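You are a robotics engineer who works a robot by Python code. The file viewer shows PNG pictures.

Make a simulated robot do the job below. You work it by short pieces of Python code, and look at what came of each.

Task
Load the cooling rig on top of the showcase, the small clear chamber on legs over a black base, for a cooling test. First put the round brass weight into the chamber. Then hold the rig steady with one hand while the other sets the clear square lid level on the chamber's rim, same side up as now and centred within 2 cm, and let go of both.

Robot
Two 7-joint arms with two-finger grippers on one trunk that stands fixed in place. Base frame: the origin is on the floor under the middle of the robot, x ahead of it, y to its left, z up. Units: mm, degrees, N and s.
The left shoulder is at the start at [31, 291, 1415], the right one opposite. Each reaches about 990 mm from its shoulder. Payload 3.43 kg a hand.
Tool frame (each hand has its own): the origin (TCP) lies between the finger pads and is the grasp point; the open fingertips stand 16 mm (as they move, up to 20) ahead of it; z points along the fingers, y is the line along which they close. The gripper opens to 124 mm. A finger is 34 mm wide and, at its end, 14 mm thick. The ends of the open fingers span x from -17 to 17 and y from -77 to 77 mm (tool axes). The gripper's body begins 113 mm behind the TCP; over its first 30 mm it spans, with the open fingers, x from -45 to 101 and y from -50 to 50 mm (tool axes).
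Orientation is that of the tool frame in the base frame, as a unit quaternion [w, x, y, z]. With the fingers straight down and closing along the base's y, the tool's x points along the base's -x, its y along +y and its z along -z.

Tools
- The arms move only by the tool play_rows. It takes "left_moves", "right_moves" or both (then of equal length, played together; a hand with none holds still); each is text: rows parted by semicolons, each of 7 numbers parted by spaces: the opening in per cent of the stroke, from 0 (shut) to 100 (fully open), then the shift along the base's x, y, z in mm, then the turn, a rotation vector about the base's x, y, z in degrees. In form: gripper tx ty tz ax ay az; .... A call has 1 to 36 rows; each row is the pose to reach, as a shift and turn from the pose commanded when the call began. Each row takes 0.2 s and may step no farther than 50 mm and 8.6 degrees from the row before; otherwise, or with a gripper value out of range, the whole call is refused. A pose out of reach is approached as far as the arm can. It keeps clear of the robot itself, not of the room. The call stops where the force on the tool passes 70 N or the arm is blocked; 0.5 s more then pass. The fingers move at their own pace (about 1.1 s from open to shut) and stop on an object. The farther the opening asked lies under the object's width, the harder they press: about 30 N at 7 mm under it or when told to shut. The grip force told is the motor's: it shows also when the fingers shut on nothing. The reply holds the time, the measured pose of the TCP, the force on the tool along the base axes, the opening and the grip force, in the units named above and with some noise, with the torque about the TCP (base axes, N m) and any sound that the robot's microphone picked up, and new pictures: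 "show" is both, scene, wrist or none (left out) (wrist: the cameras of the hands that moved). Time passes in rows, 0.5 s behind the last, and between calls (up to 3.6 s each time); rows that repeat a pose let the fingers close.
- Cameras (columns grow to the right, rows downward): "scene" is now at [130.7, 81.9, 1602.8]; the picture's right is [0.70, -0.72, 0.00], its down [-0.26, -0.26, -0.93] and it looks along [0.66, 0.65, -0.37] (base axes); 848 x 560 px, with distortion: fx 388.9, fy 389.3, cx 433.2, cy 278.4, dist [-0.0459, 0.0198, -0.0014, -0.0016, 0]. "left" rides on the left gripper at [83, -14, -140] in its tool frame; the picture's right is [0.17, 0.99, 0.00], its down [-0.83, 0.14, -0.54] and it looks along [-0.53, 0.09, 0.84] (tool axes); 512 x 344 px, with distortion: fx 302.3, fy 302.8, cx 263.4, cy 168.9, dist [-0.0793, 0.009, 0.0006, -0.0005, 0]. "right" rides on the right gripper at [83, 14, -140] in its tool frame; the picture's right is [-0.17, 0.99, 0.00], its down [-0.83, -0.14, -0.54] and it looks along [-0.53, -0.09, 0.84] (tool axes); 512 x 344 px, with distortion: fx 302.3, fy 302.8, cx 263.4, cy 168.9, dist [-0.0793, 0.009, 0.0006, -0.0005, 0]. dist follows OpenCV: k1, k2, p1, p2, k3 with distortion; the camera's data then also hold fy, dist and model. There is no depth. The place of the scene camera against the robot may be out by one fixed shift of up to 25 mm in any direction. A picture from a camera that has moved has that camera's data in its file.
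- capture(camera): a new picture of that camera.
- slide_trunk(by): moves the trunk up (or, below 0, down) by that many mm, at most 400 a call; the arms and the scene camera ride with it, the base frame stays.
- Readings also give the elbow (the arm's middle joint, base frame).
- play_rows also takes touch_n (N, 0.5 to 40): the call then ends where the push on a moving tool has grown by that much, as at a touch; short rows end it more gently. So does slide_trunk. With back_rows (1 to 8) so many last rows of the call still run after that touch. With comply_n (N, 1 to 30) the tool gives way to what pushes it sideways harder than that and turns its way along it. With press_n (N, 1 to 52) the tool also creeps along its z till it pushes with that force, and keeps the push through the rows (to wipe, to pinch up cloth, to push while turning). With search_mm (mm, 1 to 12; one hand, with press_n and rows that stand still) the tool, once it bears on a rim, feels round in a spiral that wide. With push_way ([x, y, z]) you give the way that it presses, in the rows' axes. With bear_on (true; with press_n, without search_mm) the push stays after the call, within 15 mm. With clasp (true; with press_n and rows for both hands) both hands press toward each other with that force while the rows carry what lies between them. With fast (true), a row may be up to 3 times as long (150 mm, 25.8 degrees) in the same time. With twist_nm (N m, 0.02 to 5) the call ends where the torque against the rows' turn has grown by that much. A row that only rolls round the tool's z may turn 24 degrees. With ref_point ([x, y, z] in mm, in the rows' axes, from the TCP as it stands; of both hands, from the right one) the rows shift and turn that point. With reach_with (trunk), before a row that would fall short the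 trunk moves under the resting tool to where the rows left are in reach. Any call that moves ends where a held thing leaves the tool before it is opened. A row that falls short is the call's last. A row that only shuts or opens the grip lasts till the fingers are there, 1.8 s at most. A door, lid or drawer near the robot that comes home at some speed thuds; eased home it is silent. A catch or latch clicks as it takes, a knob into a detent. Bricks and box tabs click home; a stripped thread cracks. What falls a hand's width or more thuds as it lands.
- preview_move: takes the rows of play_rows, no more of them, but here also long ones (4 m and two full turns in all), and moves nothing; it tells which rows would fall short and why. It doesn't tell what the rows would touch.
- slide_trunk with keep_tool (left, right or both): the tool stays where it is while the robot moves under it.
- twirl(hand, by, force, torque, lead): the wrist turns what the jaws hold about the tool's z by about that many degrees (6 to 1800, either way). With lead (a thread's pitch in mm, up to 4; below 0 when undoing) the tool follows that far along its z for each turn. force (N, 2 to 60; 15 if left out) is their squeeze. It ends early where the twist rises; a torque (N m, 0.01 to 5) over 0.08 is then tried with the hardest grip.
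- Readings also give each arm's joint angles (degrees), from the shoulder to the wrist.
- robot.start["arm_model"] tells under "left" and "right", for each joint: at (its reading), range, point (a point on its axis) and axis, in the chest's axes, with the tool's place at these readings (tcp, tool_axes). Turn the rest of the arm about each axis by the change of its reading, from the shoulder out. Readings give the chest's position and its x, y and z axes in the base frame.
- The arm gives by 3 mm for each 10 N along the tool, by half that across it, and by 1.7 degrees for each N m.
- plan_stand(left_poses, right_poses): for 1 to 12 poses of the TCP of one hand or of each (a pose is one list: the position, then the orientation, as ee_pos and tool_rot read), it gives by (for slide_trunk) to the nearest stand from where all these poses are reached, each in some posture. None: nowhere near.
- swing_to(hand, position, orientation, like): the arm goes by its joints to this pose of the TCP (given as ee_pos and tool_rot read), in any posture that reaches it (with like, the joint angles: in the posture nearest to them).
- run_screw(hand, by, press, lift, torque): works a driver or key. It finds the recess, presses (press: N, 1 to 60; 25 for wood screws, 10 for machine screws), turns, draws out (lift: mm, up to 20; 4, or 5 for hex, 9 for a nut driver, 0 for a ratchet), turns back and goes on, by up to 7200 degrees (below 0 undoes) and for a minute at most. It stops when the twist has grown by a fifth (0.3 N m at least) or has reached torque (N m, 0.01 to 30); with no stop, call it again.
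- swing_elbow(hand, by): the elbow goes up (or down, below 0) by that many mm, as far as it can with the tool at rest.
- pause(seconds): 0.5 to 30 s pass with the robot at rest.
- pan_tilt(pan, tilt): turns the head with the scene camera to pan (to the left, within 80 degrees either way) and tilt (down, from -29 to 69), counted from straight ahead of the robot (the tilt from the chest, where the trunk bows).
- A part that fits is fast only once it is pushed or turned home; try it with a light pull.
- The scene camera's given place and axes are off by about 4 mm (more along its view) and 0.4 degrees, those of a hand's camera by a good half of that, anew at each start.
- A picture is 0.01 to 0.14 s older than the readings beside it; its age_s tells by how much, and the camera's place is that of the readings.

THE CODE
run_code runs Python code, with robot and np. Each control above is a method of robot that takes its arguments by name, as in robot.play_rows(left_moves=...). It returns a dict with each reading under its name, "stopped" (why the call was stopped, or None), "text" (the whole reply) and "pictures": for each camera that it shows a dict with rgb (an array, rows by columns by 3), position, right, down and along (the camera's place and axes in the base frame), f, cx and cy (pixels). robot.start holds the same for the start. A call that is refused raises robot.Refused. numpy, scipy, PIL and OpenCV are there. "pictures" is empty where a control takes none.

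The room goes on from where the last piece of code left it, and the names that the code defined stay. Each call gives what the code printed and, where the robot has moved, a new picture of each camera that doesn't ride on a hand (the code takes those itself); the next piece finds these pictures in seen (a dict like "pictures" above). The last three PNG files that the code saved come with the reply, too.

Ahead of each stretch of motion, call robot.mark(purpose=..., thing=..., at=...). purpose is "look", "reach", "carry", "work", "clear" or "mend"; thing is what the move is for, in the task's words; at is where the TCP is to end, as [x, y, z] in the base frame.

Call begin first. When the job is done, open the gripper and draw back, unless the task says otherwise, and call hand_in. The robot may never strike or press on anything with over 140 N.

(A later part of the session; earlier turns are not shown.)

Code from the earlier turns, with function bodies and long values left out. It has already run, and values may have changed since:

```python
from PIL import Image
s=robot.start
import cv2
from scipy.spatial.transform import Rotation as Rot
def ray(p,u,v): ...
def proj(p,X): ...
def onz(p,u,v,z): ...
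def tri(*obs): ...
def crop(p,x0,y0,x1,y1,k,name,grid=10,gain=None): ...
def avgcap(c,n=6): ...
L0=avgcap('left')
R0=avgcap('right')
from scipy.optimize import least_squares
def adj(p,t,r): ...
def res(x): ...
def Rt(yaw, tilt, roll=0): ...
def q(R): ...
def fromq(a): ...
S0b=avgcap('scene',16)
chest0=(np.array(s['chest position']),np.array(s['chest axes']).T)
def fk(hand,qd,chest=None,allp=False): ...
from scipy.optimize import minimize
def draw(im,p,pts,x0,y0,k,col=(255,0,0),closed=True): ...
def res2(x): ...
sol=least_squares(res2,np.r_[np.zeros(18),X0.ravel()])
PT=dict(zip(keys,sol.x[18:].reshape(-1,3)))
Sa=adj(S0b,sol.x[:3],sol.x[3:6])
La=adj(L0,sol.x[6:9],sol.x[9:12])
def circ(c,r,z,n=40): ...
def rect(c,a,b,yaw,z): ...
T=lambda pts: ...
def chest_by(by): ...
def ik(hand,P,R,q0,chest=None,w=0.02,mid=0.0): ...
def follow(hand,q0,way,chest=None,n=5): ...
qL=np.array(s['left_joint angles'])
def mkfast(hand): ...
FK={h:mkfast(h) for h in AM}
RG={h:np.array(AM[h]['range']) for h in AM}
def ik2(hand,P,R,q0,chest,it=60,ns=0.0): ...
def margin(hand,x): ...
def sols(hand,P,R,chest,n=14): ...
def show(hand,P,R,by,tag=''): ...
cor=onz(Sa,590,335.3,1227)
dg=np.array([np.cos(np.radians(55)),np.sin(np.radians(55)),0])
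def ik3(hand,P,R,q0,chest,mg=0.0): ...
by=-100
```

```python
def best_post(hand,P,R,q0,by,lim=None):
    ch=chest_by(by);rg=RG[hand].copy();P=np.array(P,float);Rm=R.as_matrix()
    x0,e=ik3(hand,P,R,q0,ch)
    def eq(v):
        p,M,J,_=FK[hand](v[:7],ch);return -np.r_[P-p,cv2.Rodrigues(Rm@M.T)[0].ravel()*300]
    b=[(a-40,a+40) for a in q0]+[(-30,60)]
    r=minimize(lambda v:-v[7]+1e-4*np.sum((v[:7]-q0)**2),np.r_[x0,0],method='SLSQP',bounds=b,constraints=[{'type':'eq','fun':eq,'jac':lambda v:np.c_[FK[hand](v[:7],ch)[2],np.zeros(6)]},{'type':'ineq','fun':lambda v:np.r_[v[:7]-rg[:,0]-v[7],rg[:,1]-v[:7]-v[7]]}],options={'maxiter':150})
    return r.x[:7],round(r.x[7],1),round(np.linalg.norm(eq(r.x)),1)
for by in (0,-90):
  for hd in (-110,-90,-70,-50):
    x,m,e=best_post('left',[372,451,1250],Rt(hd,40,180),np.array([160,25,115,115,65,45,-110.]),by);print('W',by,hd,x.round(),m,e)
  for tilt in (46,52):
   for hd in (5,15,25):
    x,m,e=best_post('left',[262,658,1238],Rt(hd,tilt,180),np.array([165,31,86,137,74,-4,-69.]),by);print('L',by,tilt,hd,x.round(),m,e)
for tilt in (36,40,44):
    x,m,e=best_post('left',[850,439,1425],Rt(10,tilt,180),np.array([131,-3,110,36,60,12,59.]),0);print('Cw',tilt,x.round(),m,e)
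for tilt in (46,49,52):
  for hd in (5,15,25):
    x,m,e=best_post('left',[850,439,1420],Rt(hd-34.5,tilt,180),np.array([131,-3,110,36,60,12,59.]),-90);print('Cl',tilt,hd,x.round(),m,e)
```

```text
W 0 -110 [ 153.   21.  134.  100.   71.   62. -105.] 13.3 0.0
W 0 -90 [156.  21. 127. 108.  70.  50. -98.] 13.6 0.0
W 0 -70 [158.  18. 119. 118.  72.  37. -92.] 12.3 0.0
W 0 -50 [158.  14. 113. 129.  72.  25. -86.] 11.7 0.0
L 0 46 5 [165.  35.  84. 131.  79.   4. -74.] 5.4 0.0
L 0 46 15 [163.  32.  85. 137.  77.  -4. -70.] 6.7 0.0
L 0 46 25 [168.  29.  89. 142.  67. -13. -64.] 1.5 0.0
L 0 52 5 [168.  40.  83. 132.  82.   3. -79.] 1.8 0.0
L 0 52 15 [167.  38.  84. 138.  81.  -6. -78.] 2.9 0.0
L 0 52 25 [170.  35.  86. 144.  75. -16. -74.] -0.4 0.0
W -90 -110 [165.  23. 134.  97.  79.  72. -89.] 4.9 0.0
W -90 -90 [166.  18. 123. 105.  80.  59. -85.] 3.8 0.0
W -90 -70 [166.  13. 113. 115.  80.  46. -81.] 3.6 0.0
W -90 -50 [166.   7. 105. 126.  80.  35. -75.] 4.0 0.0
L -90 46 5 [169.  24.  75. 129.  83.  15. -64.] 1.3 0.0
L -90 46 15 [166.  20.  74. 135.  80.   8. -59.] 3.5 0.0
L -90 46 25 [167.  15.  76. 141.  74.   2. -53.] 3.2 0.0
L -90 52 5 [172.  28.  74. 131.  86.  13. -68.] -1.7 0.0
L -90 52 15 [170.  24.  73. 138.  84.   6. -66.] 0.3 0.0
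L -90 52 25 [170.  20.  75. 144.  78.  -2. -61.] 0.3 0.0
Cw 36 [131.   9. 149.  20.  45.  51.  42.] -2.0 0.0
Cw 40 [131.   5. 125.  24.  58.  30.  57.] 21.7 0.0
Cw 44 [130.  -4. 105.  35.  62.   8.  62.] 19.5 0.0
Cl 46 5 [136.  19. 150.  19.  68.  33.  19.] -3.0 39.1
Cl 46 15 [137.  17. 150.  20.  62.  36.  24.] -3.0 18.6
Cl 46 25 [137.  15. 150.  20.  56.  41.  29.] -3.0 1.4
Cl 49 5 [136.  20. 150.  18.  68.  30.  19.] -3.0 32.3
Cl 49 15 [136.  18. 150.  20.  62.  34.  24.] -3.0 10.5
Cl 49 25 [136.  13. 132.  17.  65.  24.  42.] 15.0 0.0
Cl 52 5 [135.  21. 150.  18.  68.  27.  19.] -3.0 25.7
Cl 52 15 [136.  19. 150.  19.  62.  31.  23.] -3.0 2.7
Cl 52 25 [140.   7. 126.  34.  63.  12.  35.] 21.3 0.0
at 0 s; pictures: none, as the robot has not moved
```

```python
for hd in (-150,-135,-120,-105,0,10,15,20,25,30):
    print(hd,[robot.plan_stand(left_poses=[[262,658,1238]+q(Rt(hd,tl,ro))])['by'] for tl in (44,48) for ro in (0,180)],
      [robot.plan_stand(left_poses=[[850,439,1420]+q(Rt(hd-34.5+(180 if hd<-50 else 0),tl,ro))])['by'] for tl in (44,48) for ro in (0,180)])
for by in (0,-80):
  for hd in (-135,-120,-105):
    show('left',[262,658,1238],Rt(hd,45,180),by,f'L{hd}')
    x,m,e=best_post('left',[262,658,1238],Rt(hd,45,180),np.array([150,45,135,60,40,85,-110.]),by);print('  up',by,hd,x.round(),m,e)
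r=robot.preview_move(left_moves='100 0 0 -20 0 0 0')
print(r)
```

```text
-150 [0.0, 0.0, -100.0, -100.0] [0.0, 0.0, 0.0, 0.0]
-135 [-100.0, -100.0, -100.0, -100.0] [0.0, 0.0, 0.0, 0.0]
-120 [-100.0, -100.0, -100.0, -100.0] [0.0, 0.0, 0.0, 0.0]
-105 [0.0, 0.0, -100.0, -100.0] [None, None, 0.0, 0.0]
0 [0.0, 0.0, 0.0, 0.0] [None, None, None, None]
10 [0.0, 0.0, 0.0, 0.0] [None, None, None, None]
15 [0.0, 0.0, 0.0, 0.0] [None, None, 0.0, 0.0]
20 [0.0, 0.0, 0.0, 0.0] [0.0, 0.0, 0.0, 0.0]
25 [0.0, 0.0, 0.0, 0.0] [0.0, 0.0, 0.0, 0.0]
30 [0.0, 0.0, -100.0, -100.0] [0.0, 0.0, 0.0, 0.0]
L-135 0 [ 152.   42.  131.   75.   55.   95. -143.] m 16 elb [ 224.  566. 1603.]
L-135 0 [ -27.  135.  -47.   72.   64.   97. -132.] m 12 elb [ 214.  580. 1593.]
L-135 0 [147.  35. 143.  77. -46.  93. 126.] m 4 elb [ 271.  528. 1603.]
L-135 0 [ -23.  123.  -33.   68.   77.  112. -106.] m 3 elb [ 168.  622. 1557.]
L-135 0 [-33. 145. -37.  77. -45.  93. 127.] m 2 elb [ 270.  528. 1604.]
  up 0 -135 [ 152.   40.  130.   76.   48.   94. -150.] 16.5 0.0
L-120 0 [ -18.  129.  -47.   73.   56.   97. -125.] m 18 elb [ 167.  605. 1593.]
L-120 0 [-28. 138. -36.  75. -49.  95. 137.] m 9 elb [ 231.  561. 1604.]
L-120 0 [ 162.   49.  132.   75.   49.   95. -133.] m 8 elb [ 173.  597. 1602.]
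L-120 0 [148.  41. 145.  73. -59.  98. 126.] m 2 elb [ 246.  558. 1592.]
  up 0 -120 [ 162.   48.  131.   76.   44.   95. -138.] 8.5 0.0
L-105 0 [  -9.  126.  -52.   76.   53.   93. -117.] m 21 elb [ 126.  618. 1596.]
L-105 0 [-18. 131. -34.  75. -58.  94. 146.] m 16 elb [ 179.  594. 1603.]
L-105 0 [159.  49. 147.  73. -65.  95. 137.] m 0 elb [ 191.  592. 1596.]
  up 0 -105 [ 171.   55.  128.   76.   55.   93. -114.] -1.4 0.0
L-135 -80 [145.  26. 130.  76. -50. 105. 110.] m 10 elb [ 305.  484. 1541.]
L-135 -80 [ 164.   38.  128.   77.   44.  103. -150.] m 6 elb [ 200.  549. 1574.]
L-135 -80 [ -12.  135.  -46.   75.   58.  109. -130.] m 6 elb [ 172.  579. 1556.]
  up -80 -135 [ 164.   38.  128.   77.   44.  103. -150.] 5.9 0.0
L-120 -80 [  -4.  131.  -48.   75.   49.  107. -124.] m 8 elb [ 130.  597. 1552.]
L-120 -80 [-22. 146. -47.  77. -38. 103. 141.] m 1 elb [ 237.  525. 1571.]
  up -80 -120 [ 172.   42.  129.   79.   28.  102. -150.] -1.9 0.0
L-105 -80 [   6.  129.  -54.   78.   43.  102. -117.] m 13 elb [  91.  605. 1553.]
L-105 -80 [153.  36. 130.  74. -62. 113. 123.] m 2 elb [ 248.  539. 1546.]
  up -80 -105 [ 181.   44.  127.   81.   12.   99. -150.] -10.9 0.0
{'stopped': None, 'text': 'every row is in reach', 'every row is in reach': '', 'pictures': {}}
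at 0 s; pictures: scene
```

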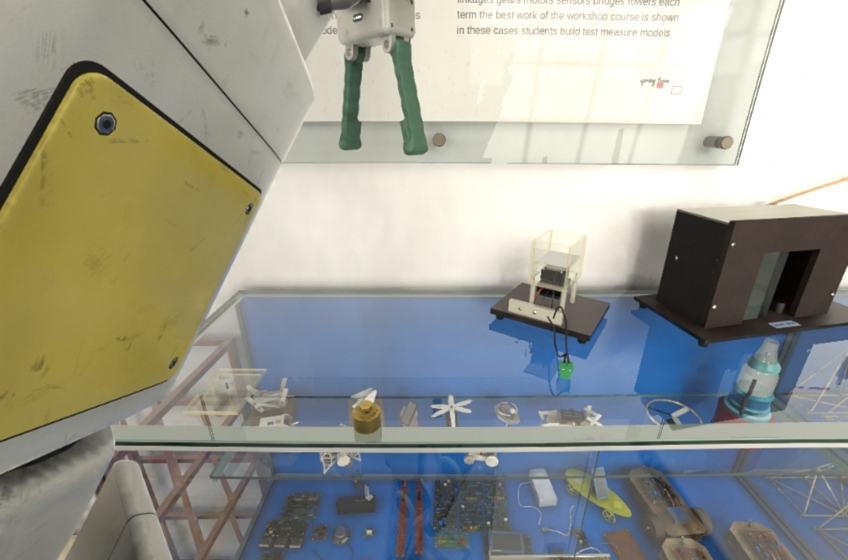

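```python
CMD={'left':(np.array(s['left_ee_pos']),fromq(s['left_tool_rot'])),'right':(np.array(s['right_ee_pos']),fromq(s['right_tool_rot']))}
def rowtxt(hand,poses):
    P0,R0_=CMD[hand];out=[]
    for g,P,R in poses:
        d=np.array(P)-P0;a=np.degrees((R*R0_.inv()).as_rotvec())
        out.append(f'{g:.1f} '+' '.join(f'{v:.2f}' for v in np.r_[d,a]))
    return '; '.join(out)
for hd in (-120,-105,-90):
    way=[(30,[372,451,1310],Rt(hd,41,180)),(30,[372,451,1250],Rt(hd,41,180)),(10,[400,451,1330],Rt(hd+10,41,180)),(10,[620,445,1420],Rt(-45,41,180)),(10,[850,439,1425],Rt(10,41,180)),(10,[850,439,1376],Rt(10,41,180))]
    print(hd,robot.preview_move(left_moves=rowtxt('left',way))['text'])
qW,m,e=best_post('left',[372,451,1310],Rt(-100,41,180),np.array([156,21,127,108,70,50,-98.]),0);print(qW,m,e)
way=[]
for t in np.linspace(0,1,13)[1:]:
    p,M,_,PP=FK['left'](qL+(qW-qL)*t,chest0);way.append((50,p,Rot.from_matrix(M)));print(p,M[:,2].round(2).tolist(),M[:,0].round(2).tolist())
print(robot.preview_move(left_moves=rowtxt('left',way))['text'])
```

```text
-120 left hand would fall short: row 1, 2, 3, 4, 5, 6 (row 1: joint 3, 5, 6 at its end (1 is at the shoulder); short by 118.0 mm and 29.0 degrees; another posture of the arm reaches the last pose; with reach_with the robot looks for a place from which the rows are in reach)
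-105 left hand would fall short: row 1, 2, 3, 4, 5, 6 (row 1: joint 3, 5, 6 at its end (1 is at the shoulder); short by 145.0 mm and 43.0 degrees; another posture of the arm reaches the last pose; with reach_with the robot looks for a place from which the rows are in reach)
-90 left hand would fall short: row 1, 2, 3, 4, 5, 6 (row 1: joint 5, 6 at its end (1 is at the shoulder); short by 173.0 mm and 59.0 degrees; another posture of the arm reaches the last pose; with reach_with the robot looks for a place from which the rows are in reach)
[162.2  22.3 130.9 100.5  76.2  62.9 -90.7] 7.8 0.0
[ 446.2  556.1 1546.3] [-0.14, -0.02, -0.99] [-0.92, 0.38, 0.13]
[ 422.7  584.  1525.1] [-0.26, -0.02, -0.97] [-0.68, 0.71, 0.17]
[ 404.6  608.9 1501.1] [-0.34, -0.01, -0.94] [-0.33, 0.94, 0.11]
[ 391.8  628.6 1473.5] [-0.4, -0.01, -0.92] [0.06, 1.0, -0.04]
[ 383.7  640.9 1442.1] [-0.42, -0.01, -0.91] [0.44, 0.87, -0.21]
[ 379.2  643.8 1408.2] [-0.42, -0.03, -0.91] [0.73, 0.58, -0.35]
[ 377.5  635.6 1374. ] [-0.39, -0.07, -0.92] [0.9, 0.19, -0.4]
[ 377.3  615.8 1342.4] [-0.35, -0.13, -0.93] [0.92, -0.24, -0.31]
[ 377.6  585.  1317.1] [-0.3, -0.23, -0.93] [0.8, -0.59, -0.11]
[ 377.4  545.  1301.4] [-0.24, -0.36, -0.9] [0.55, -0.81, 0.18]
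[ 375.8  498.9 1298.4] [-0.17, -0.5, -0.85] [0.23, -0.86, 0.46]
[ 372.  451. 1310.] [-0.11, -0.65, -0.75] [-0.13, -0.74, 0.66]
left hand would fall short: row 8, 9, 10, 11, 12 (row 8: joint 1, 7 at its end (1 is at the shoulder); short by 15.0 mm and 136.0 degrees; another posture of the arm reaches the last pose; with reach_with the robot looks for a place from which the rows are in reach)
at 0 s; pictures: scene
```

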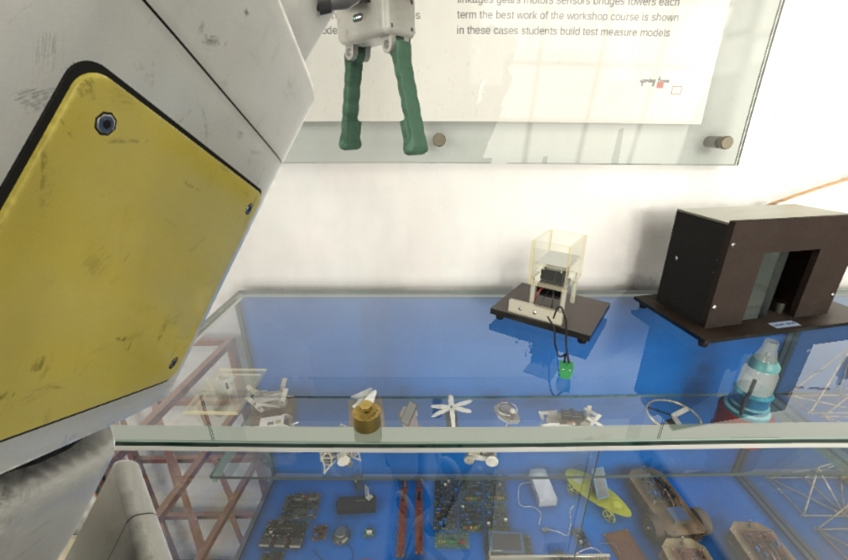

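```python
def rowtxt(hand,poses):
    P0,R0_=CMD[hand];out=[];prev=np.zeros(3)
    for g,P,R in poses:
        d=np.array(P)-P0;a=np.degrees((R*R0_.inv()).as_rotvec());n=np.linalg.norm(a)
        if n>1:
            b=a*(1-360/n)
            if np.linalg.norm(b-prev)<np.linalg.norm(a-prev):a=b
        prev=a
        out.append(f'{g:.1f} '+' '.join(f'{v:.2f}' for v in np.r_[d,a]))
    return '; '.join(out)
def sample(fn,vmax=45,wmax=8.0,n=None,ramp=2.5):
    # fn(t)->(g,P,R); rows at even pace with eased ends
    ts=np.linspace(0,1,201);S=[fn(t) for t in ts]
    c=np.r_[0,np.cumsum([max(np.linalg.norm(np.array(b[1])-a[1])/vmax,np.degrees((b[2]*a[2].inv()).magnitude())/wmax,1e-6) for a,b in zip(S[:-1],S[1:])])]
    def prof(n):
        k=np.arange(n)+0.5;return np.minimum(1,np.minimum(k+.3,n-k+.1)/ramp)
    if n is None:
        n=1
        while prof(n).sum()<c[-1]:n+=1
    u=np.cumsum(prof(n));u=u/u[-1]*c[-1]
    return [fn(np.interp(x,c,ts)) for x in u]
def steps(txt):
    A=np.array([[float(v) for v in r.split()] for r in txt.split(';')]);D=np.diff(np.r_[np.zeros((1,7)),A],axis=0)
    return len(A),np.linalg.norm(D[:,1:4],axis=1).max().round(1),np.linalg.norm(D[:,4:],axis=1).max().round(1)
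TW=41;HW=-60
RW=Rt(HW,TW,180)
# corner of the fingertip (tool -10,0,13) on the knob head
Pg=np.array([372,451,1205+32])-RW.apply([-10,0,13]);print(Pg)
Ppre=Pg+[0,0,30]-RW.apply([0,0,20])
qW,m,e=best_post('left',Ppre,RW,np.array([158,18,119,118,72,37,-92.]),0);print(Ppre,qW,m,e)
def fn(t):
    p,M,_,PP=FK['left'](qL+(qW-qL)*t,chest0)
    st=CMD['left'][0]+(Ppre-CMD['left'][0])*t
    p=p+(1-t)*(CMD['left'][0]-FK['left'](qL,chest0)[0])
    p=0.6*p+0.4*st;p[2]=max(p[2],st[2])
    return (100+(26-100)*min(1,t*1.3),p,Rot.from_matrix(M))
path1=sample(fn,wmax=8.3)
txt=rowtxt('left',path1);print(steps(txt))
print(robot.preview_move(left_moves=txt)['text'])
way=path1[1::2]+[(26,Pg,RW),(10,Pg+[10,0,50],RW),(10,[620,445,1400],Rt(-25,TW,180)),(10,[760,440,1435],Rt(0,TW,180)),(10,[850,439,1428],Rt(10,TW,180)),(10,[850,439,1379],Rt(10,TW,180))]
print(robot.preview_move(left_moves=rowtxt('left',way))['text'])
```

```text
[ 371.5  451.9 1253.4]
[ 364.9  463.2 1298.5] [162.8  15.2 111.5 120.4  76.8  37.1 -83.6] 7.2 0.0
(35, np.float64(16.0), np.float64(16.0))
every row is in reach
every row is in reach
at 0 s; pictures: scene
```

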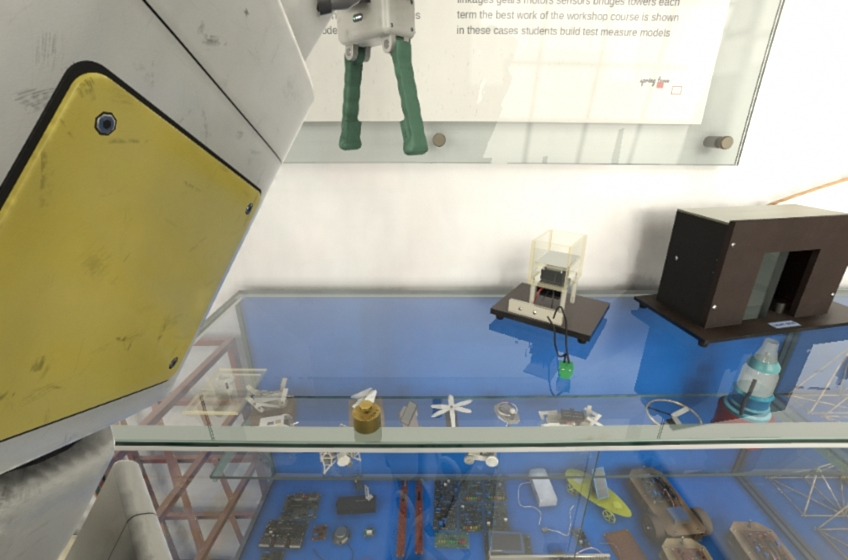

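```python
LAST={}
def brief(r,hands=('left',)):
    print('stopped',r['stopped'],'clock',r.get('clock'),'chest',r.get('chest position'))
    for h in hands:print(h,*[f"{k}={r[h+'_'+k]}" for k in ('ee_pos','wrist_force','moment','finger_gap','finger_force','joint angles','elbow')])
def play(left=None,right=None,**kw):
    a={}
    if left:a['left_moves']=rowtxt('left',left)
    if right:a['right_moves']=rowtxt('right',right)
    r=robot.play_rows(**a,**kw)
    hs=[]
    for h,pth in (('left',left),('right',right)):
        if pth:
            hs.append(h)
            if r['stopped']:CMD[h]=(np.array(r[h+'_ee_pos']),fromq(r[h+'_tool_rot']))
            else:CMD[h]=(np.array(pth[-1][1],float),pth[-1][2])
            print(h,'err',np.array(r[h+'_ee_pos'])-pth[-1][1],np.degrees((fromq(r[h+'_tool_rot'])*pth[-1][2].inv()).as_rotvec()))
    LAST.update(r);brief(r,hs)
    known=('clock','left_','right_','trunk travel','chest','head')
    print([l for l in r['text'].split('\n') if not l.startswith(known)])
    return r
robot.mark(purpose='reach',thing='round brass weight',at=[float(v) for v in Pg])
Lmid=None
try:
    r=play(left=path1)
except robot.Refused as ex:
    print('refused',ex)
    r=play(left=path1[:19],show='wrist');Lmid=r['pictures']['left']
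    if not r['stopped']:r=play(left=path1[19:])
L1=avgcap('left');S1=avgcap('scene')
def big(p,name,k=2):Image.fromarray(cv2.resize(p['rgb'],None,fx=k,fy=k,interpolation=cv2.INTER_CUBIC)).save(name)
if Lmid:big(Lmid,'c.png')
big(L1,'a.png')
crop(S1,300,330,430,450,8,'b.png')
```

```text
left err [ 1.  -2.4  0. ] [-0.  -0.1  0. ]
stopped None clock 7.5 chest [11.6, -0.8, 1419.3]
left ee_pos=[365.9, 460.8, 1298.5] wrist_force=[0.0, -0.1, 0.1] moment=[-0.02, -0.02, 0.01] finger_gap=32.5 finger_force=0.0 joint angles=[165.3, 15.7, 113.3, 121.1, 73.2, 37.8, -84.1] elbow=[217.5, 422.2, 1728.9]
["left joints allow a turn about the tool's z of: [90.0, -250.0]"]
at 8 s; pictures: scene, a.png, b.png
```

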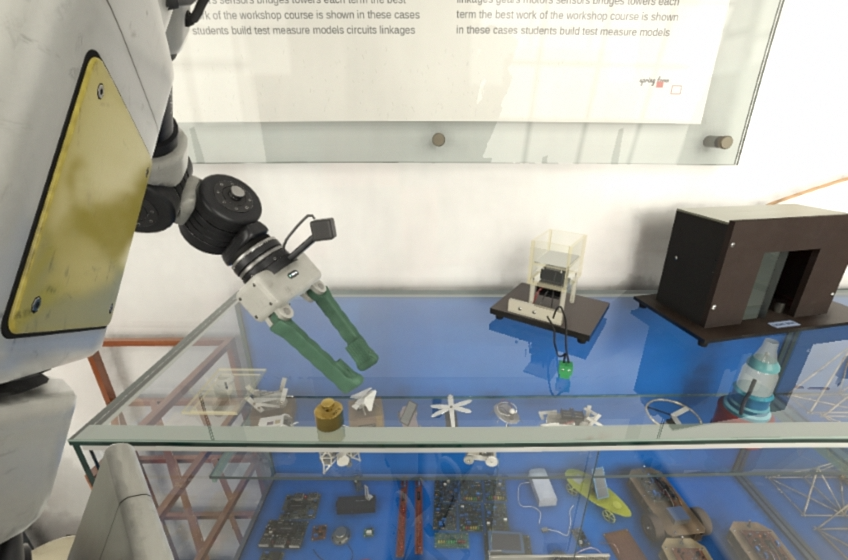

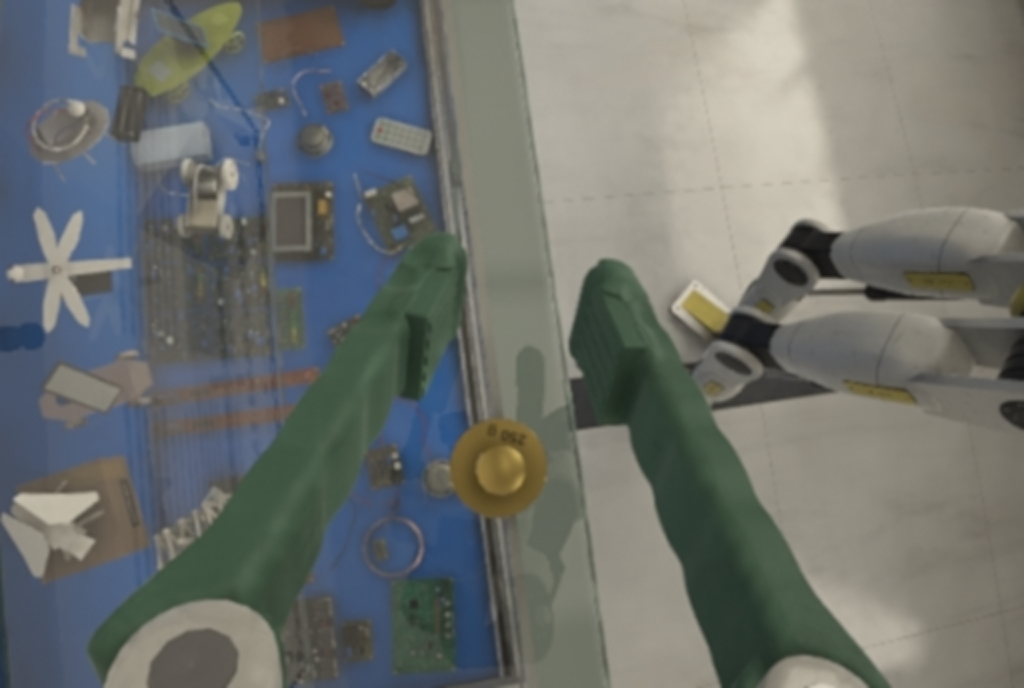

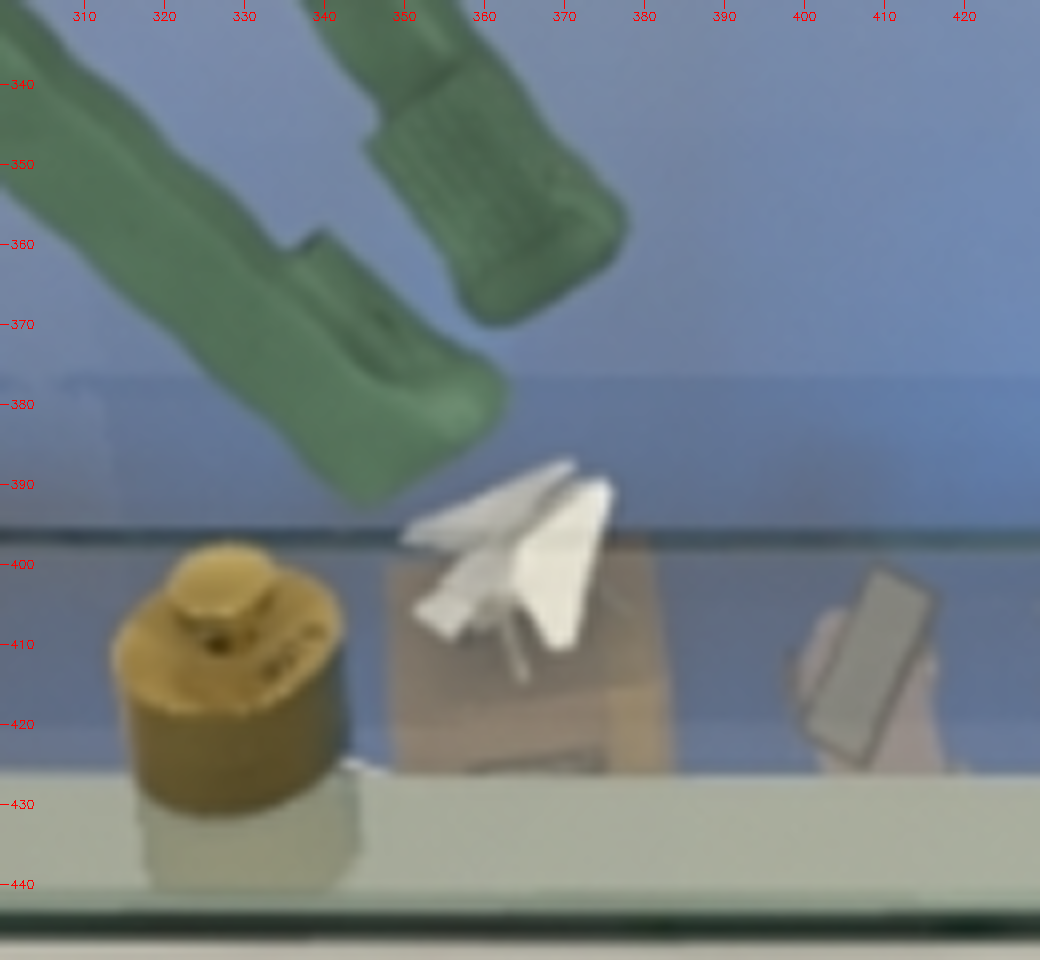

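```python
def fixS(p):return adj(p,sol.x[:3],sol.x[3:6])
print({k:v for k,v in S1.items() if k in('position','along')})
crop(L1,215,200,285,270,14,'a.png')
crop(S1,305,388,355,438,18,'b.png')
d=np.abs(S1['rgb'].astype(int)-S0b['rgb']).max(2)
Image.fromarray(np.clip(d*4,0,255).astype(np.uint8)).resize((1272,840)).save('c.png')
print(min(p[1][2] for p in path1))
```

```text
{'position': array([ 131.1,   81.7, 1602.4]), 'along': array([ 0.7,  0.6, -0.4])}
1298.4660064372915
at 8 s; pictures: a.png, b.png, c.png
```

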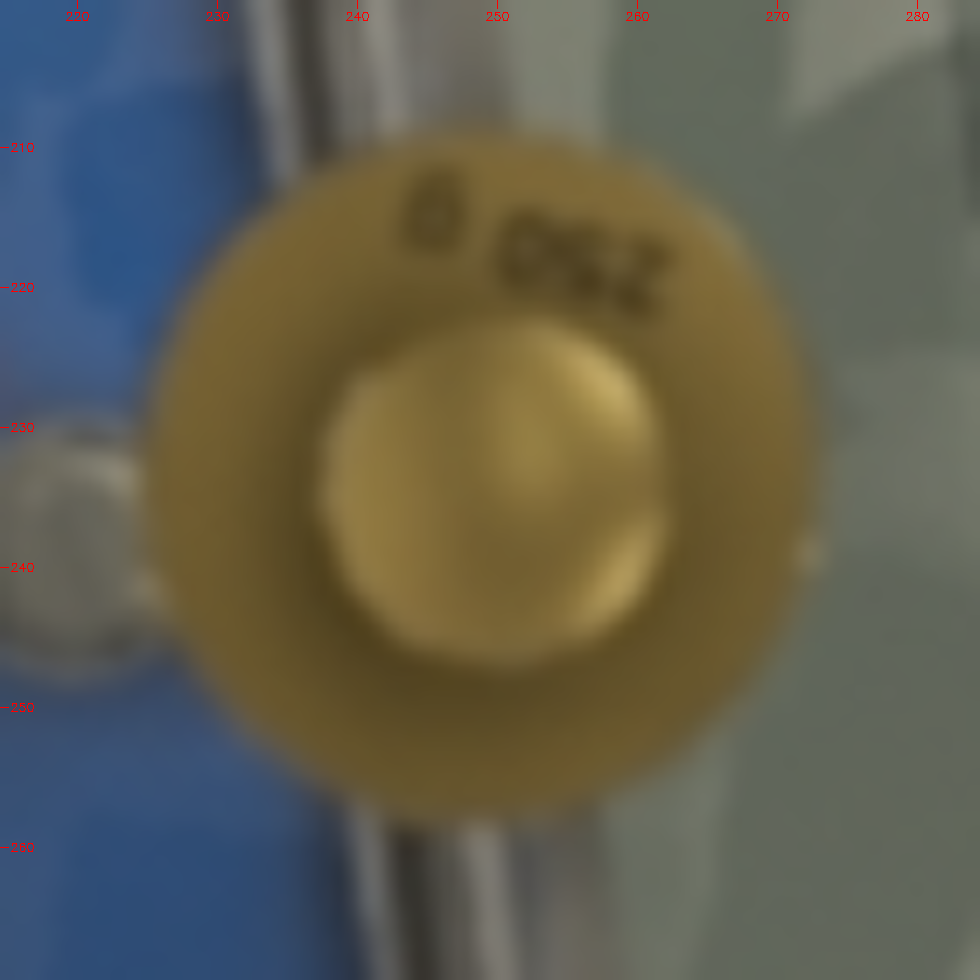

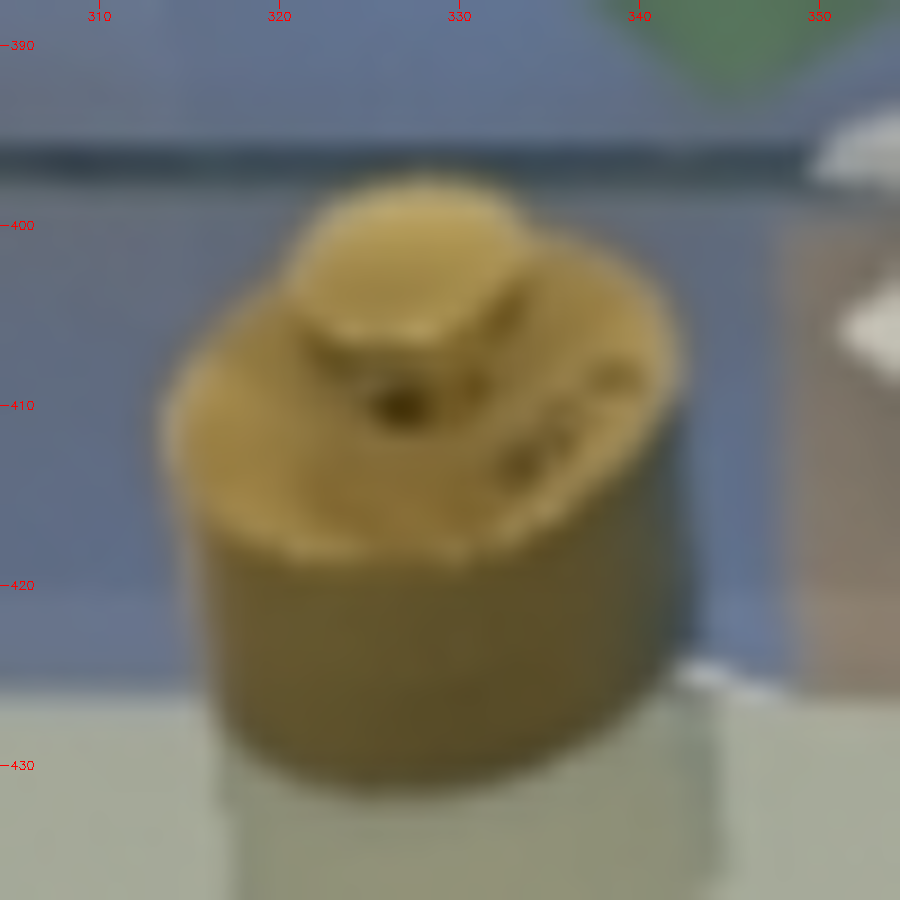

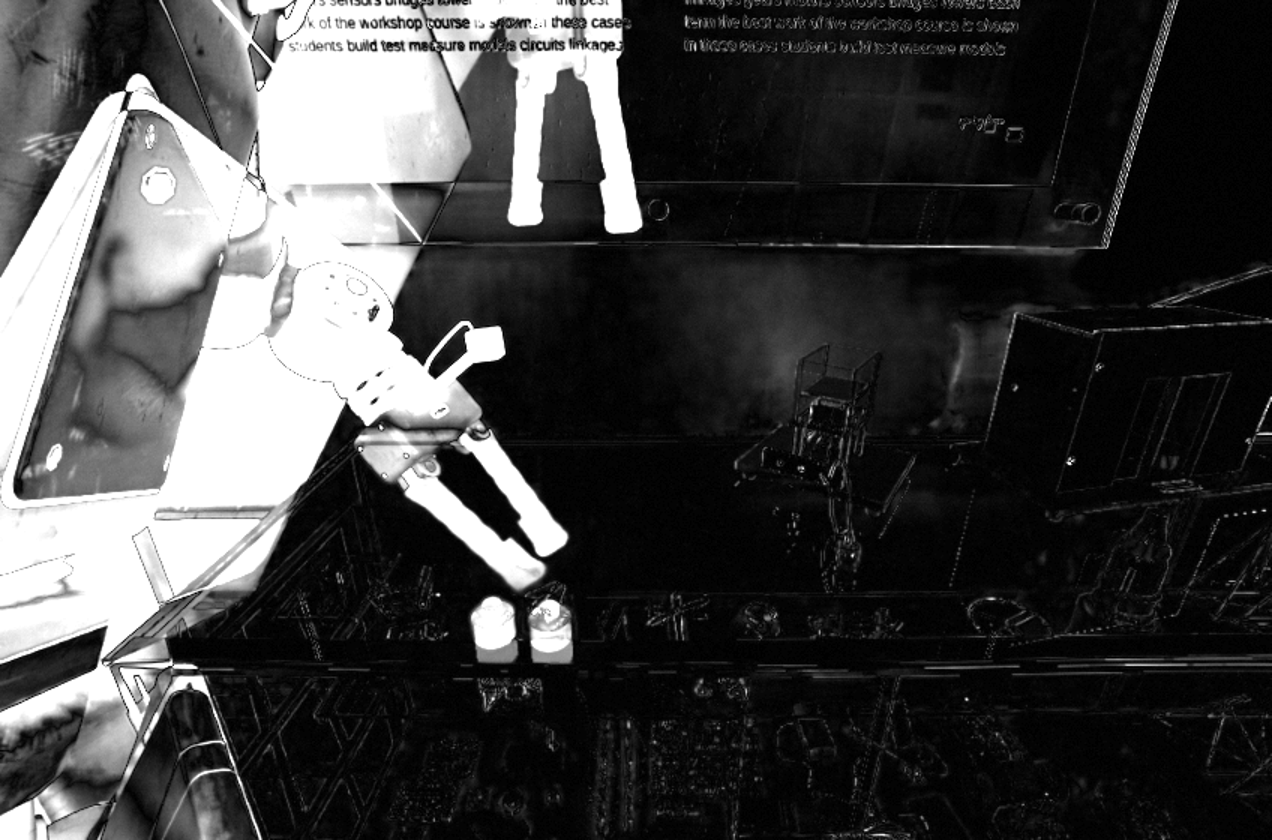

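```python
S1a=fixS(S1)
print('knob',tri((S1a,327.3,401.8),(L1,249.8,234.7)),'body top',tri((S1a,327.9,409.3),(L1,248.8,233.4)))
Xb=tri((S1a,327.9,409.3),(L1,248.8,233.4))[0];Xk=tri((S1a,327.3,401.8),(L1,249.8,234.7))[0]
print(np.linalg.norm(onz(L1,224.3,234,Xb[2])-onz(L1,273.3,233,Xb[2])),np.linalg.norm(onz(L1,237.3,234,Xk[2])-onz(L1,262.3,235,Xk[2])))
print('star',proj(L1,PT['star']),'ball',proj(L1,PT['ball']))
pT=np.array(LAST['left_ee_pos']);RT=fromq(LAST['left_tool_rot']);T=lambda pts:pT+RT.apply(pts)
def tipout(y,r=7,w=17,zt=20):
    a=np.radians(np.linspace(0,90,8))
    return [[-13,y,-20],[-w,y,zt-r]]+[[-(w-r)-r*np.cos(t),y,zt-r+r*np.sin(t)] for t in a]+[[(w-r)+r*np.sin(t),y,zt-r+r*np.cos(t)] for t in a]+[[13,y,-20]]
im=crop(S1a,320,325,390,400,14,'a.png')
for sy in (1,-1):draw(im,S1a,T(tipout(sy*23.5)),320,325,14)
draw(im,S1a,T([[-13,-15,-20],[-13,-16.5,13],[13,-16.5,13],[13,-15,-20]]),320,325,14,(0,0,255))
Image.fromarray(im).save('a.png')
im=crop(L1,180,105,345,225,7,'b.png',gain=True)
for sy in (1,-1):
    draw(im,L1,T(tipout(sy*23.5)),180,105,7)
    draw(im,L1,T([[-13,sy*15,-20],[-13,sy*16.5,13],[13,sy*16.5,13],[13,sy*15,-20]]),180,105,7,(0,0,255))
Image.fromarray(im).save('b.png')
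crop(L1,0,40,90,220,6,'c.png')
```

```text
knob (array([ 343.1,  498.6, 1231.6]), [0.5134726390187694, 0.5134726390187686]) body top (array([ 342.8,  498.8, 1218.8]), [0.2708380542443972, 0.27083805424428603])
37.97868046679009 18.351001889130426
star [[ 30.7 131.2]] ball [[40.7 50.1]]
at 8 s; pictures: a.png, b.png, c.png
```

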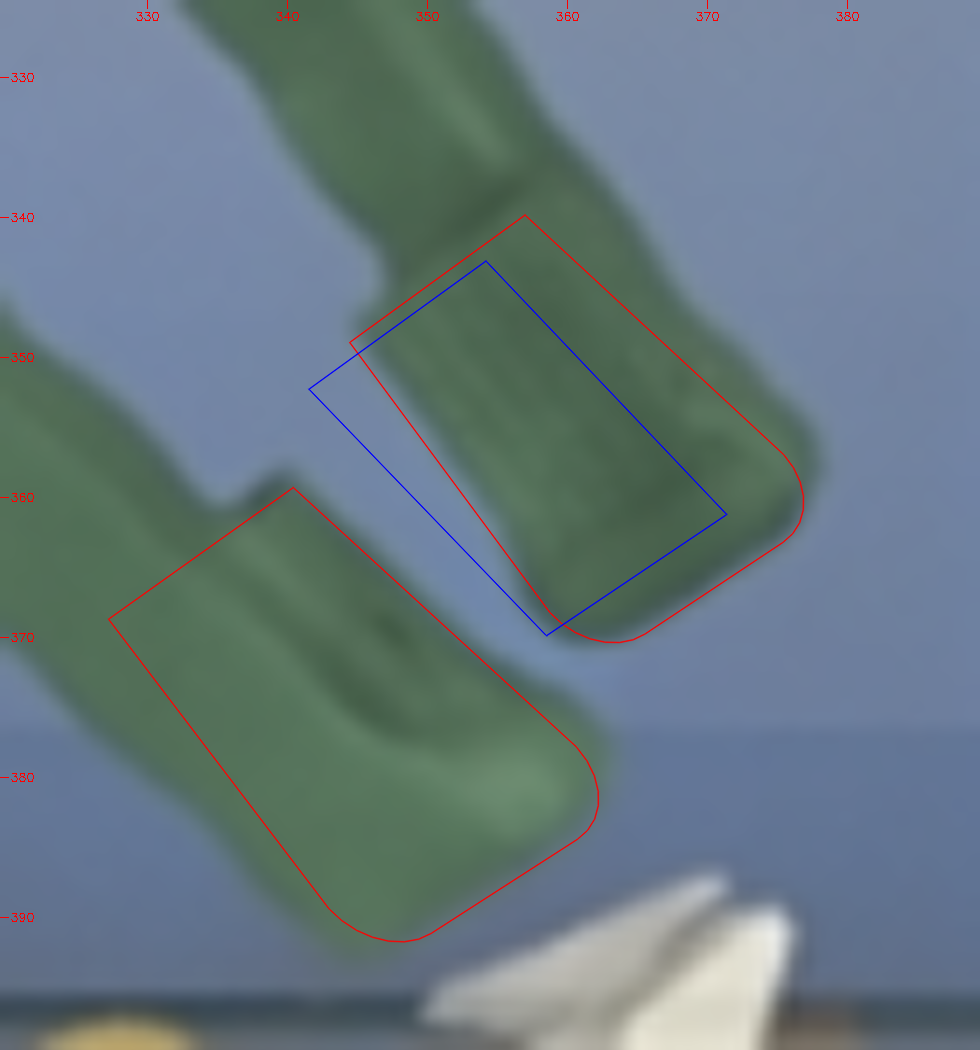

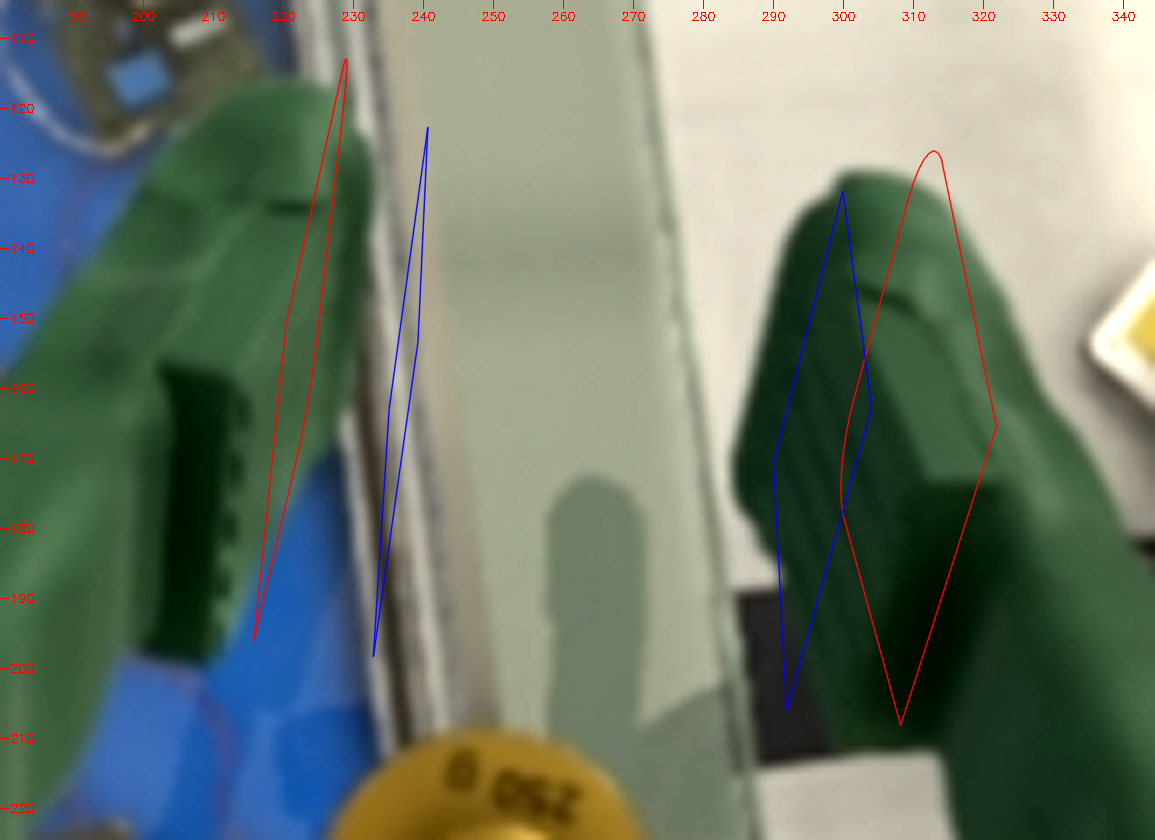

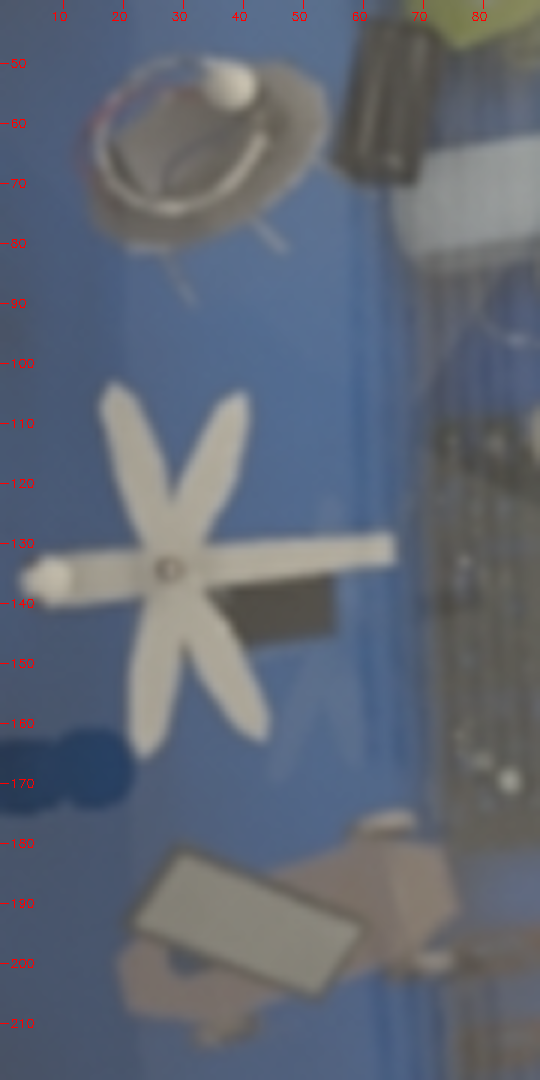

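```python
def gam(p):
    z=dict(p);z['rgb']=(255*np.clip(p['rgb']/130.,0,1)**0.9).astype(np.uint8);return z
a=crop(gam(L0),110,100,165,205,9,'t.png');b=crop(gam(L0),350,135,405,240,9,'t.png');Image.fromarray(np.hstack([a,b])).save('a.png')
a=crop(gam(R0),120,135,175,240,9,'t.png');b=crop(gam(R0),365,100,420,205,9,'t.png');Image.fromarray(np.hstack([a,b])).save('b.png')
a=crop(gam(L1),185,110,240,215,9,'t.png');b=crop(gam(L1),278,120,333,225,9,'t.png');Image.fromarray(np.hstack([a,b])).save('c.png')
import os;os.remove('t.png')
```

```text
at 8 s; pictures: a.png, b.png, c.png
```

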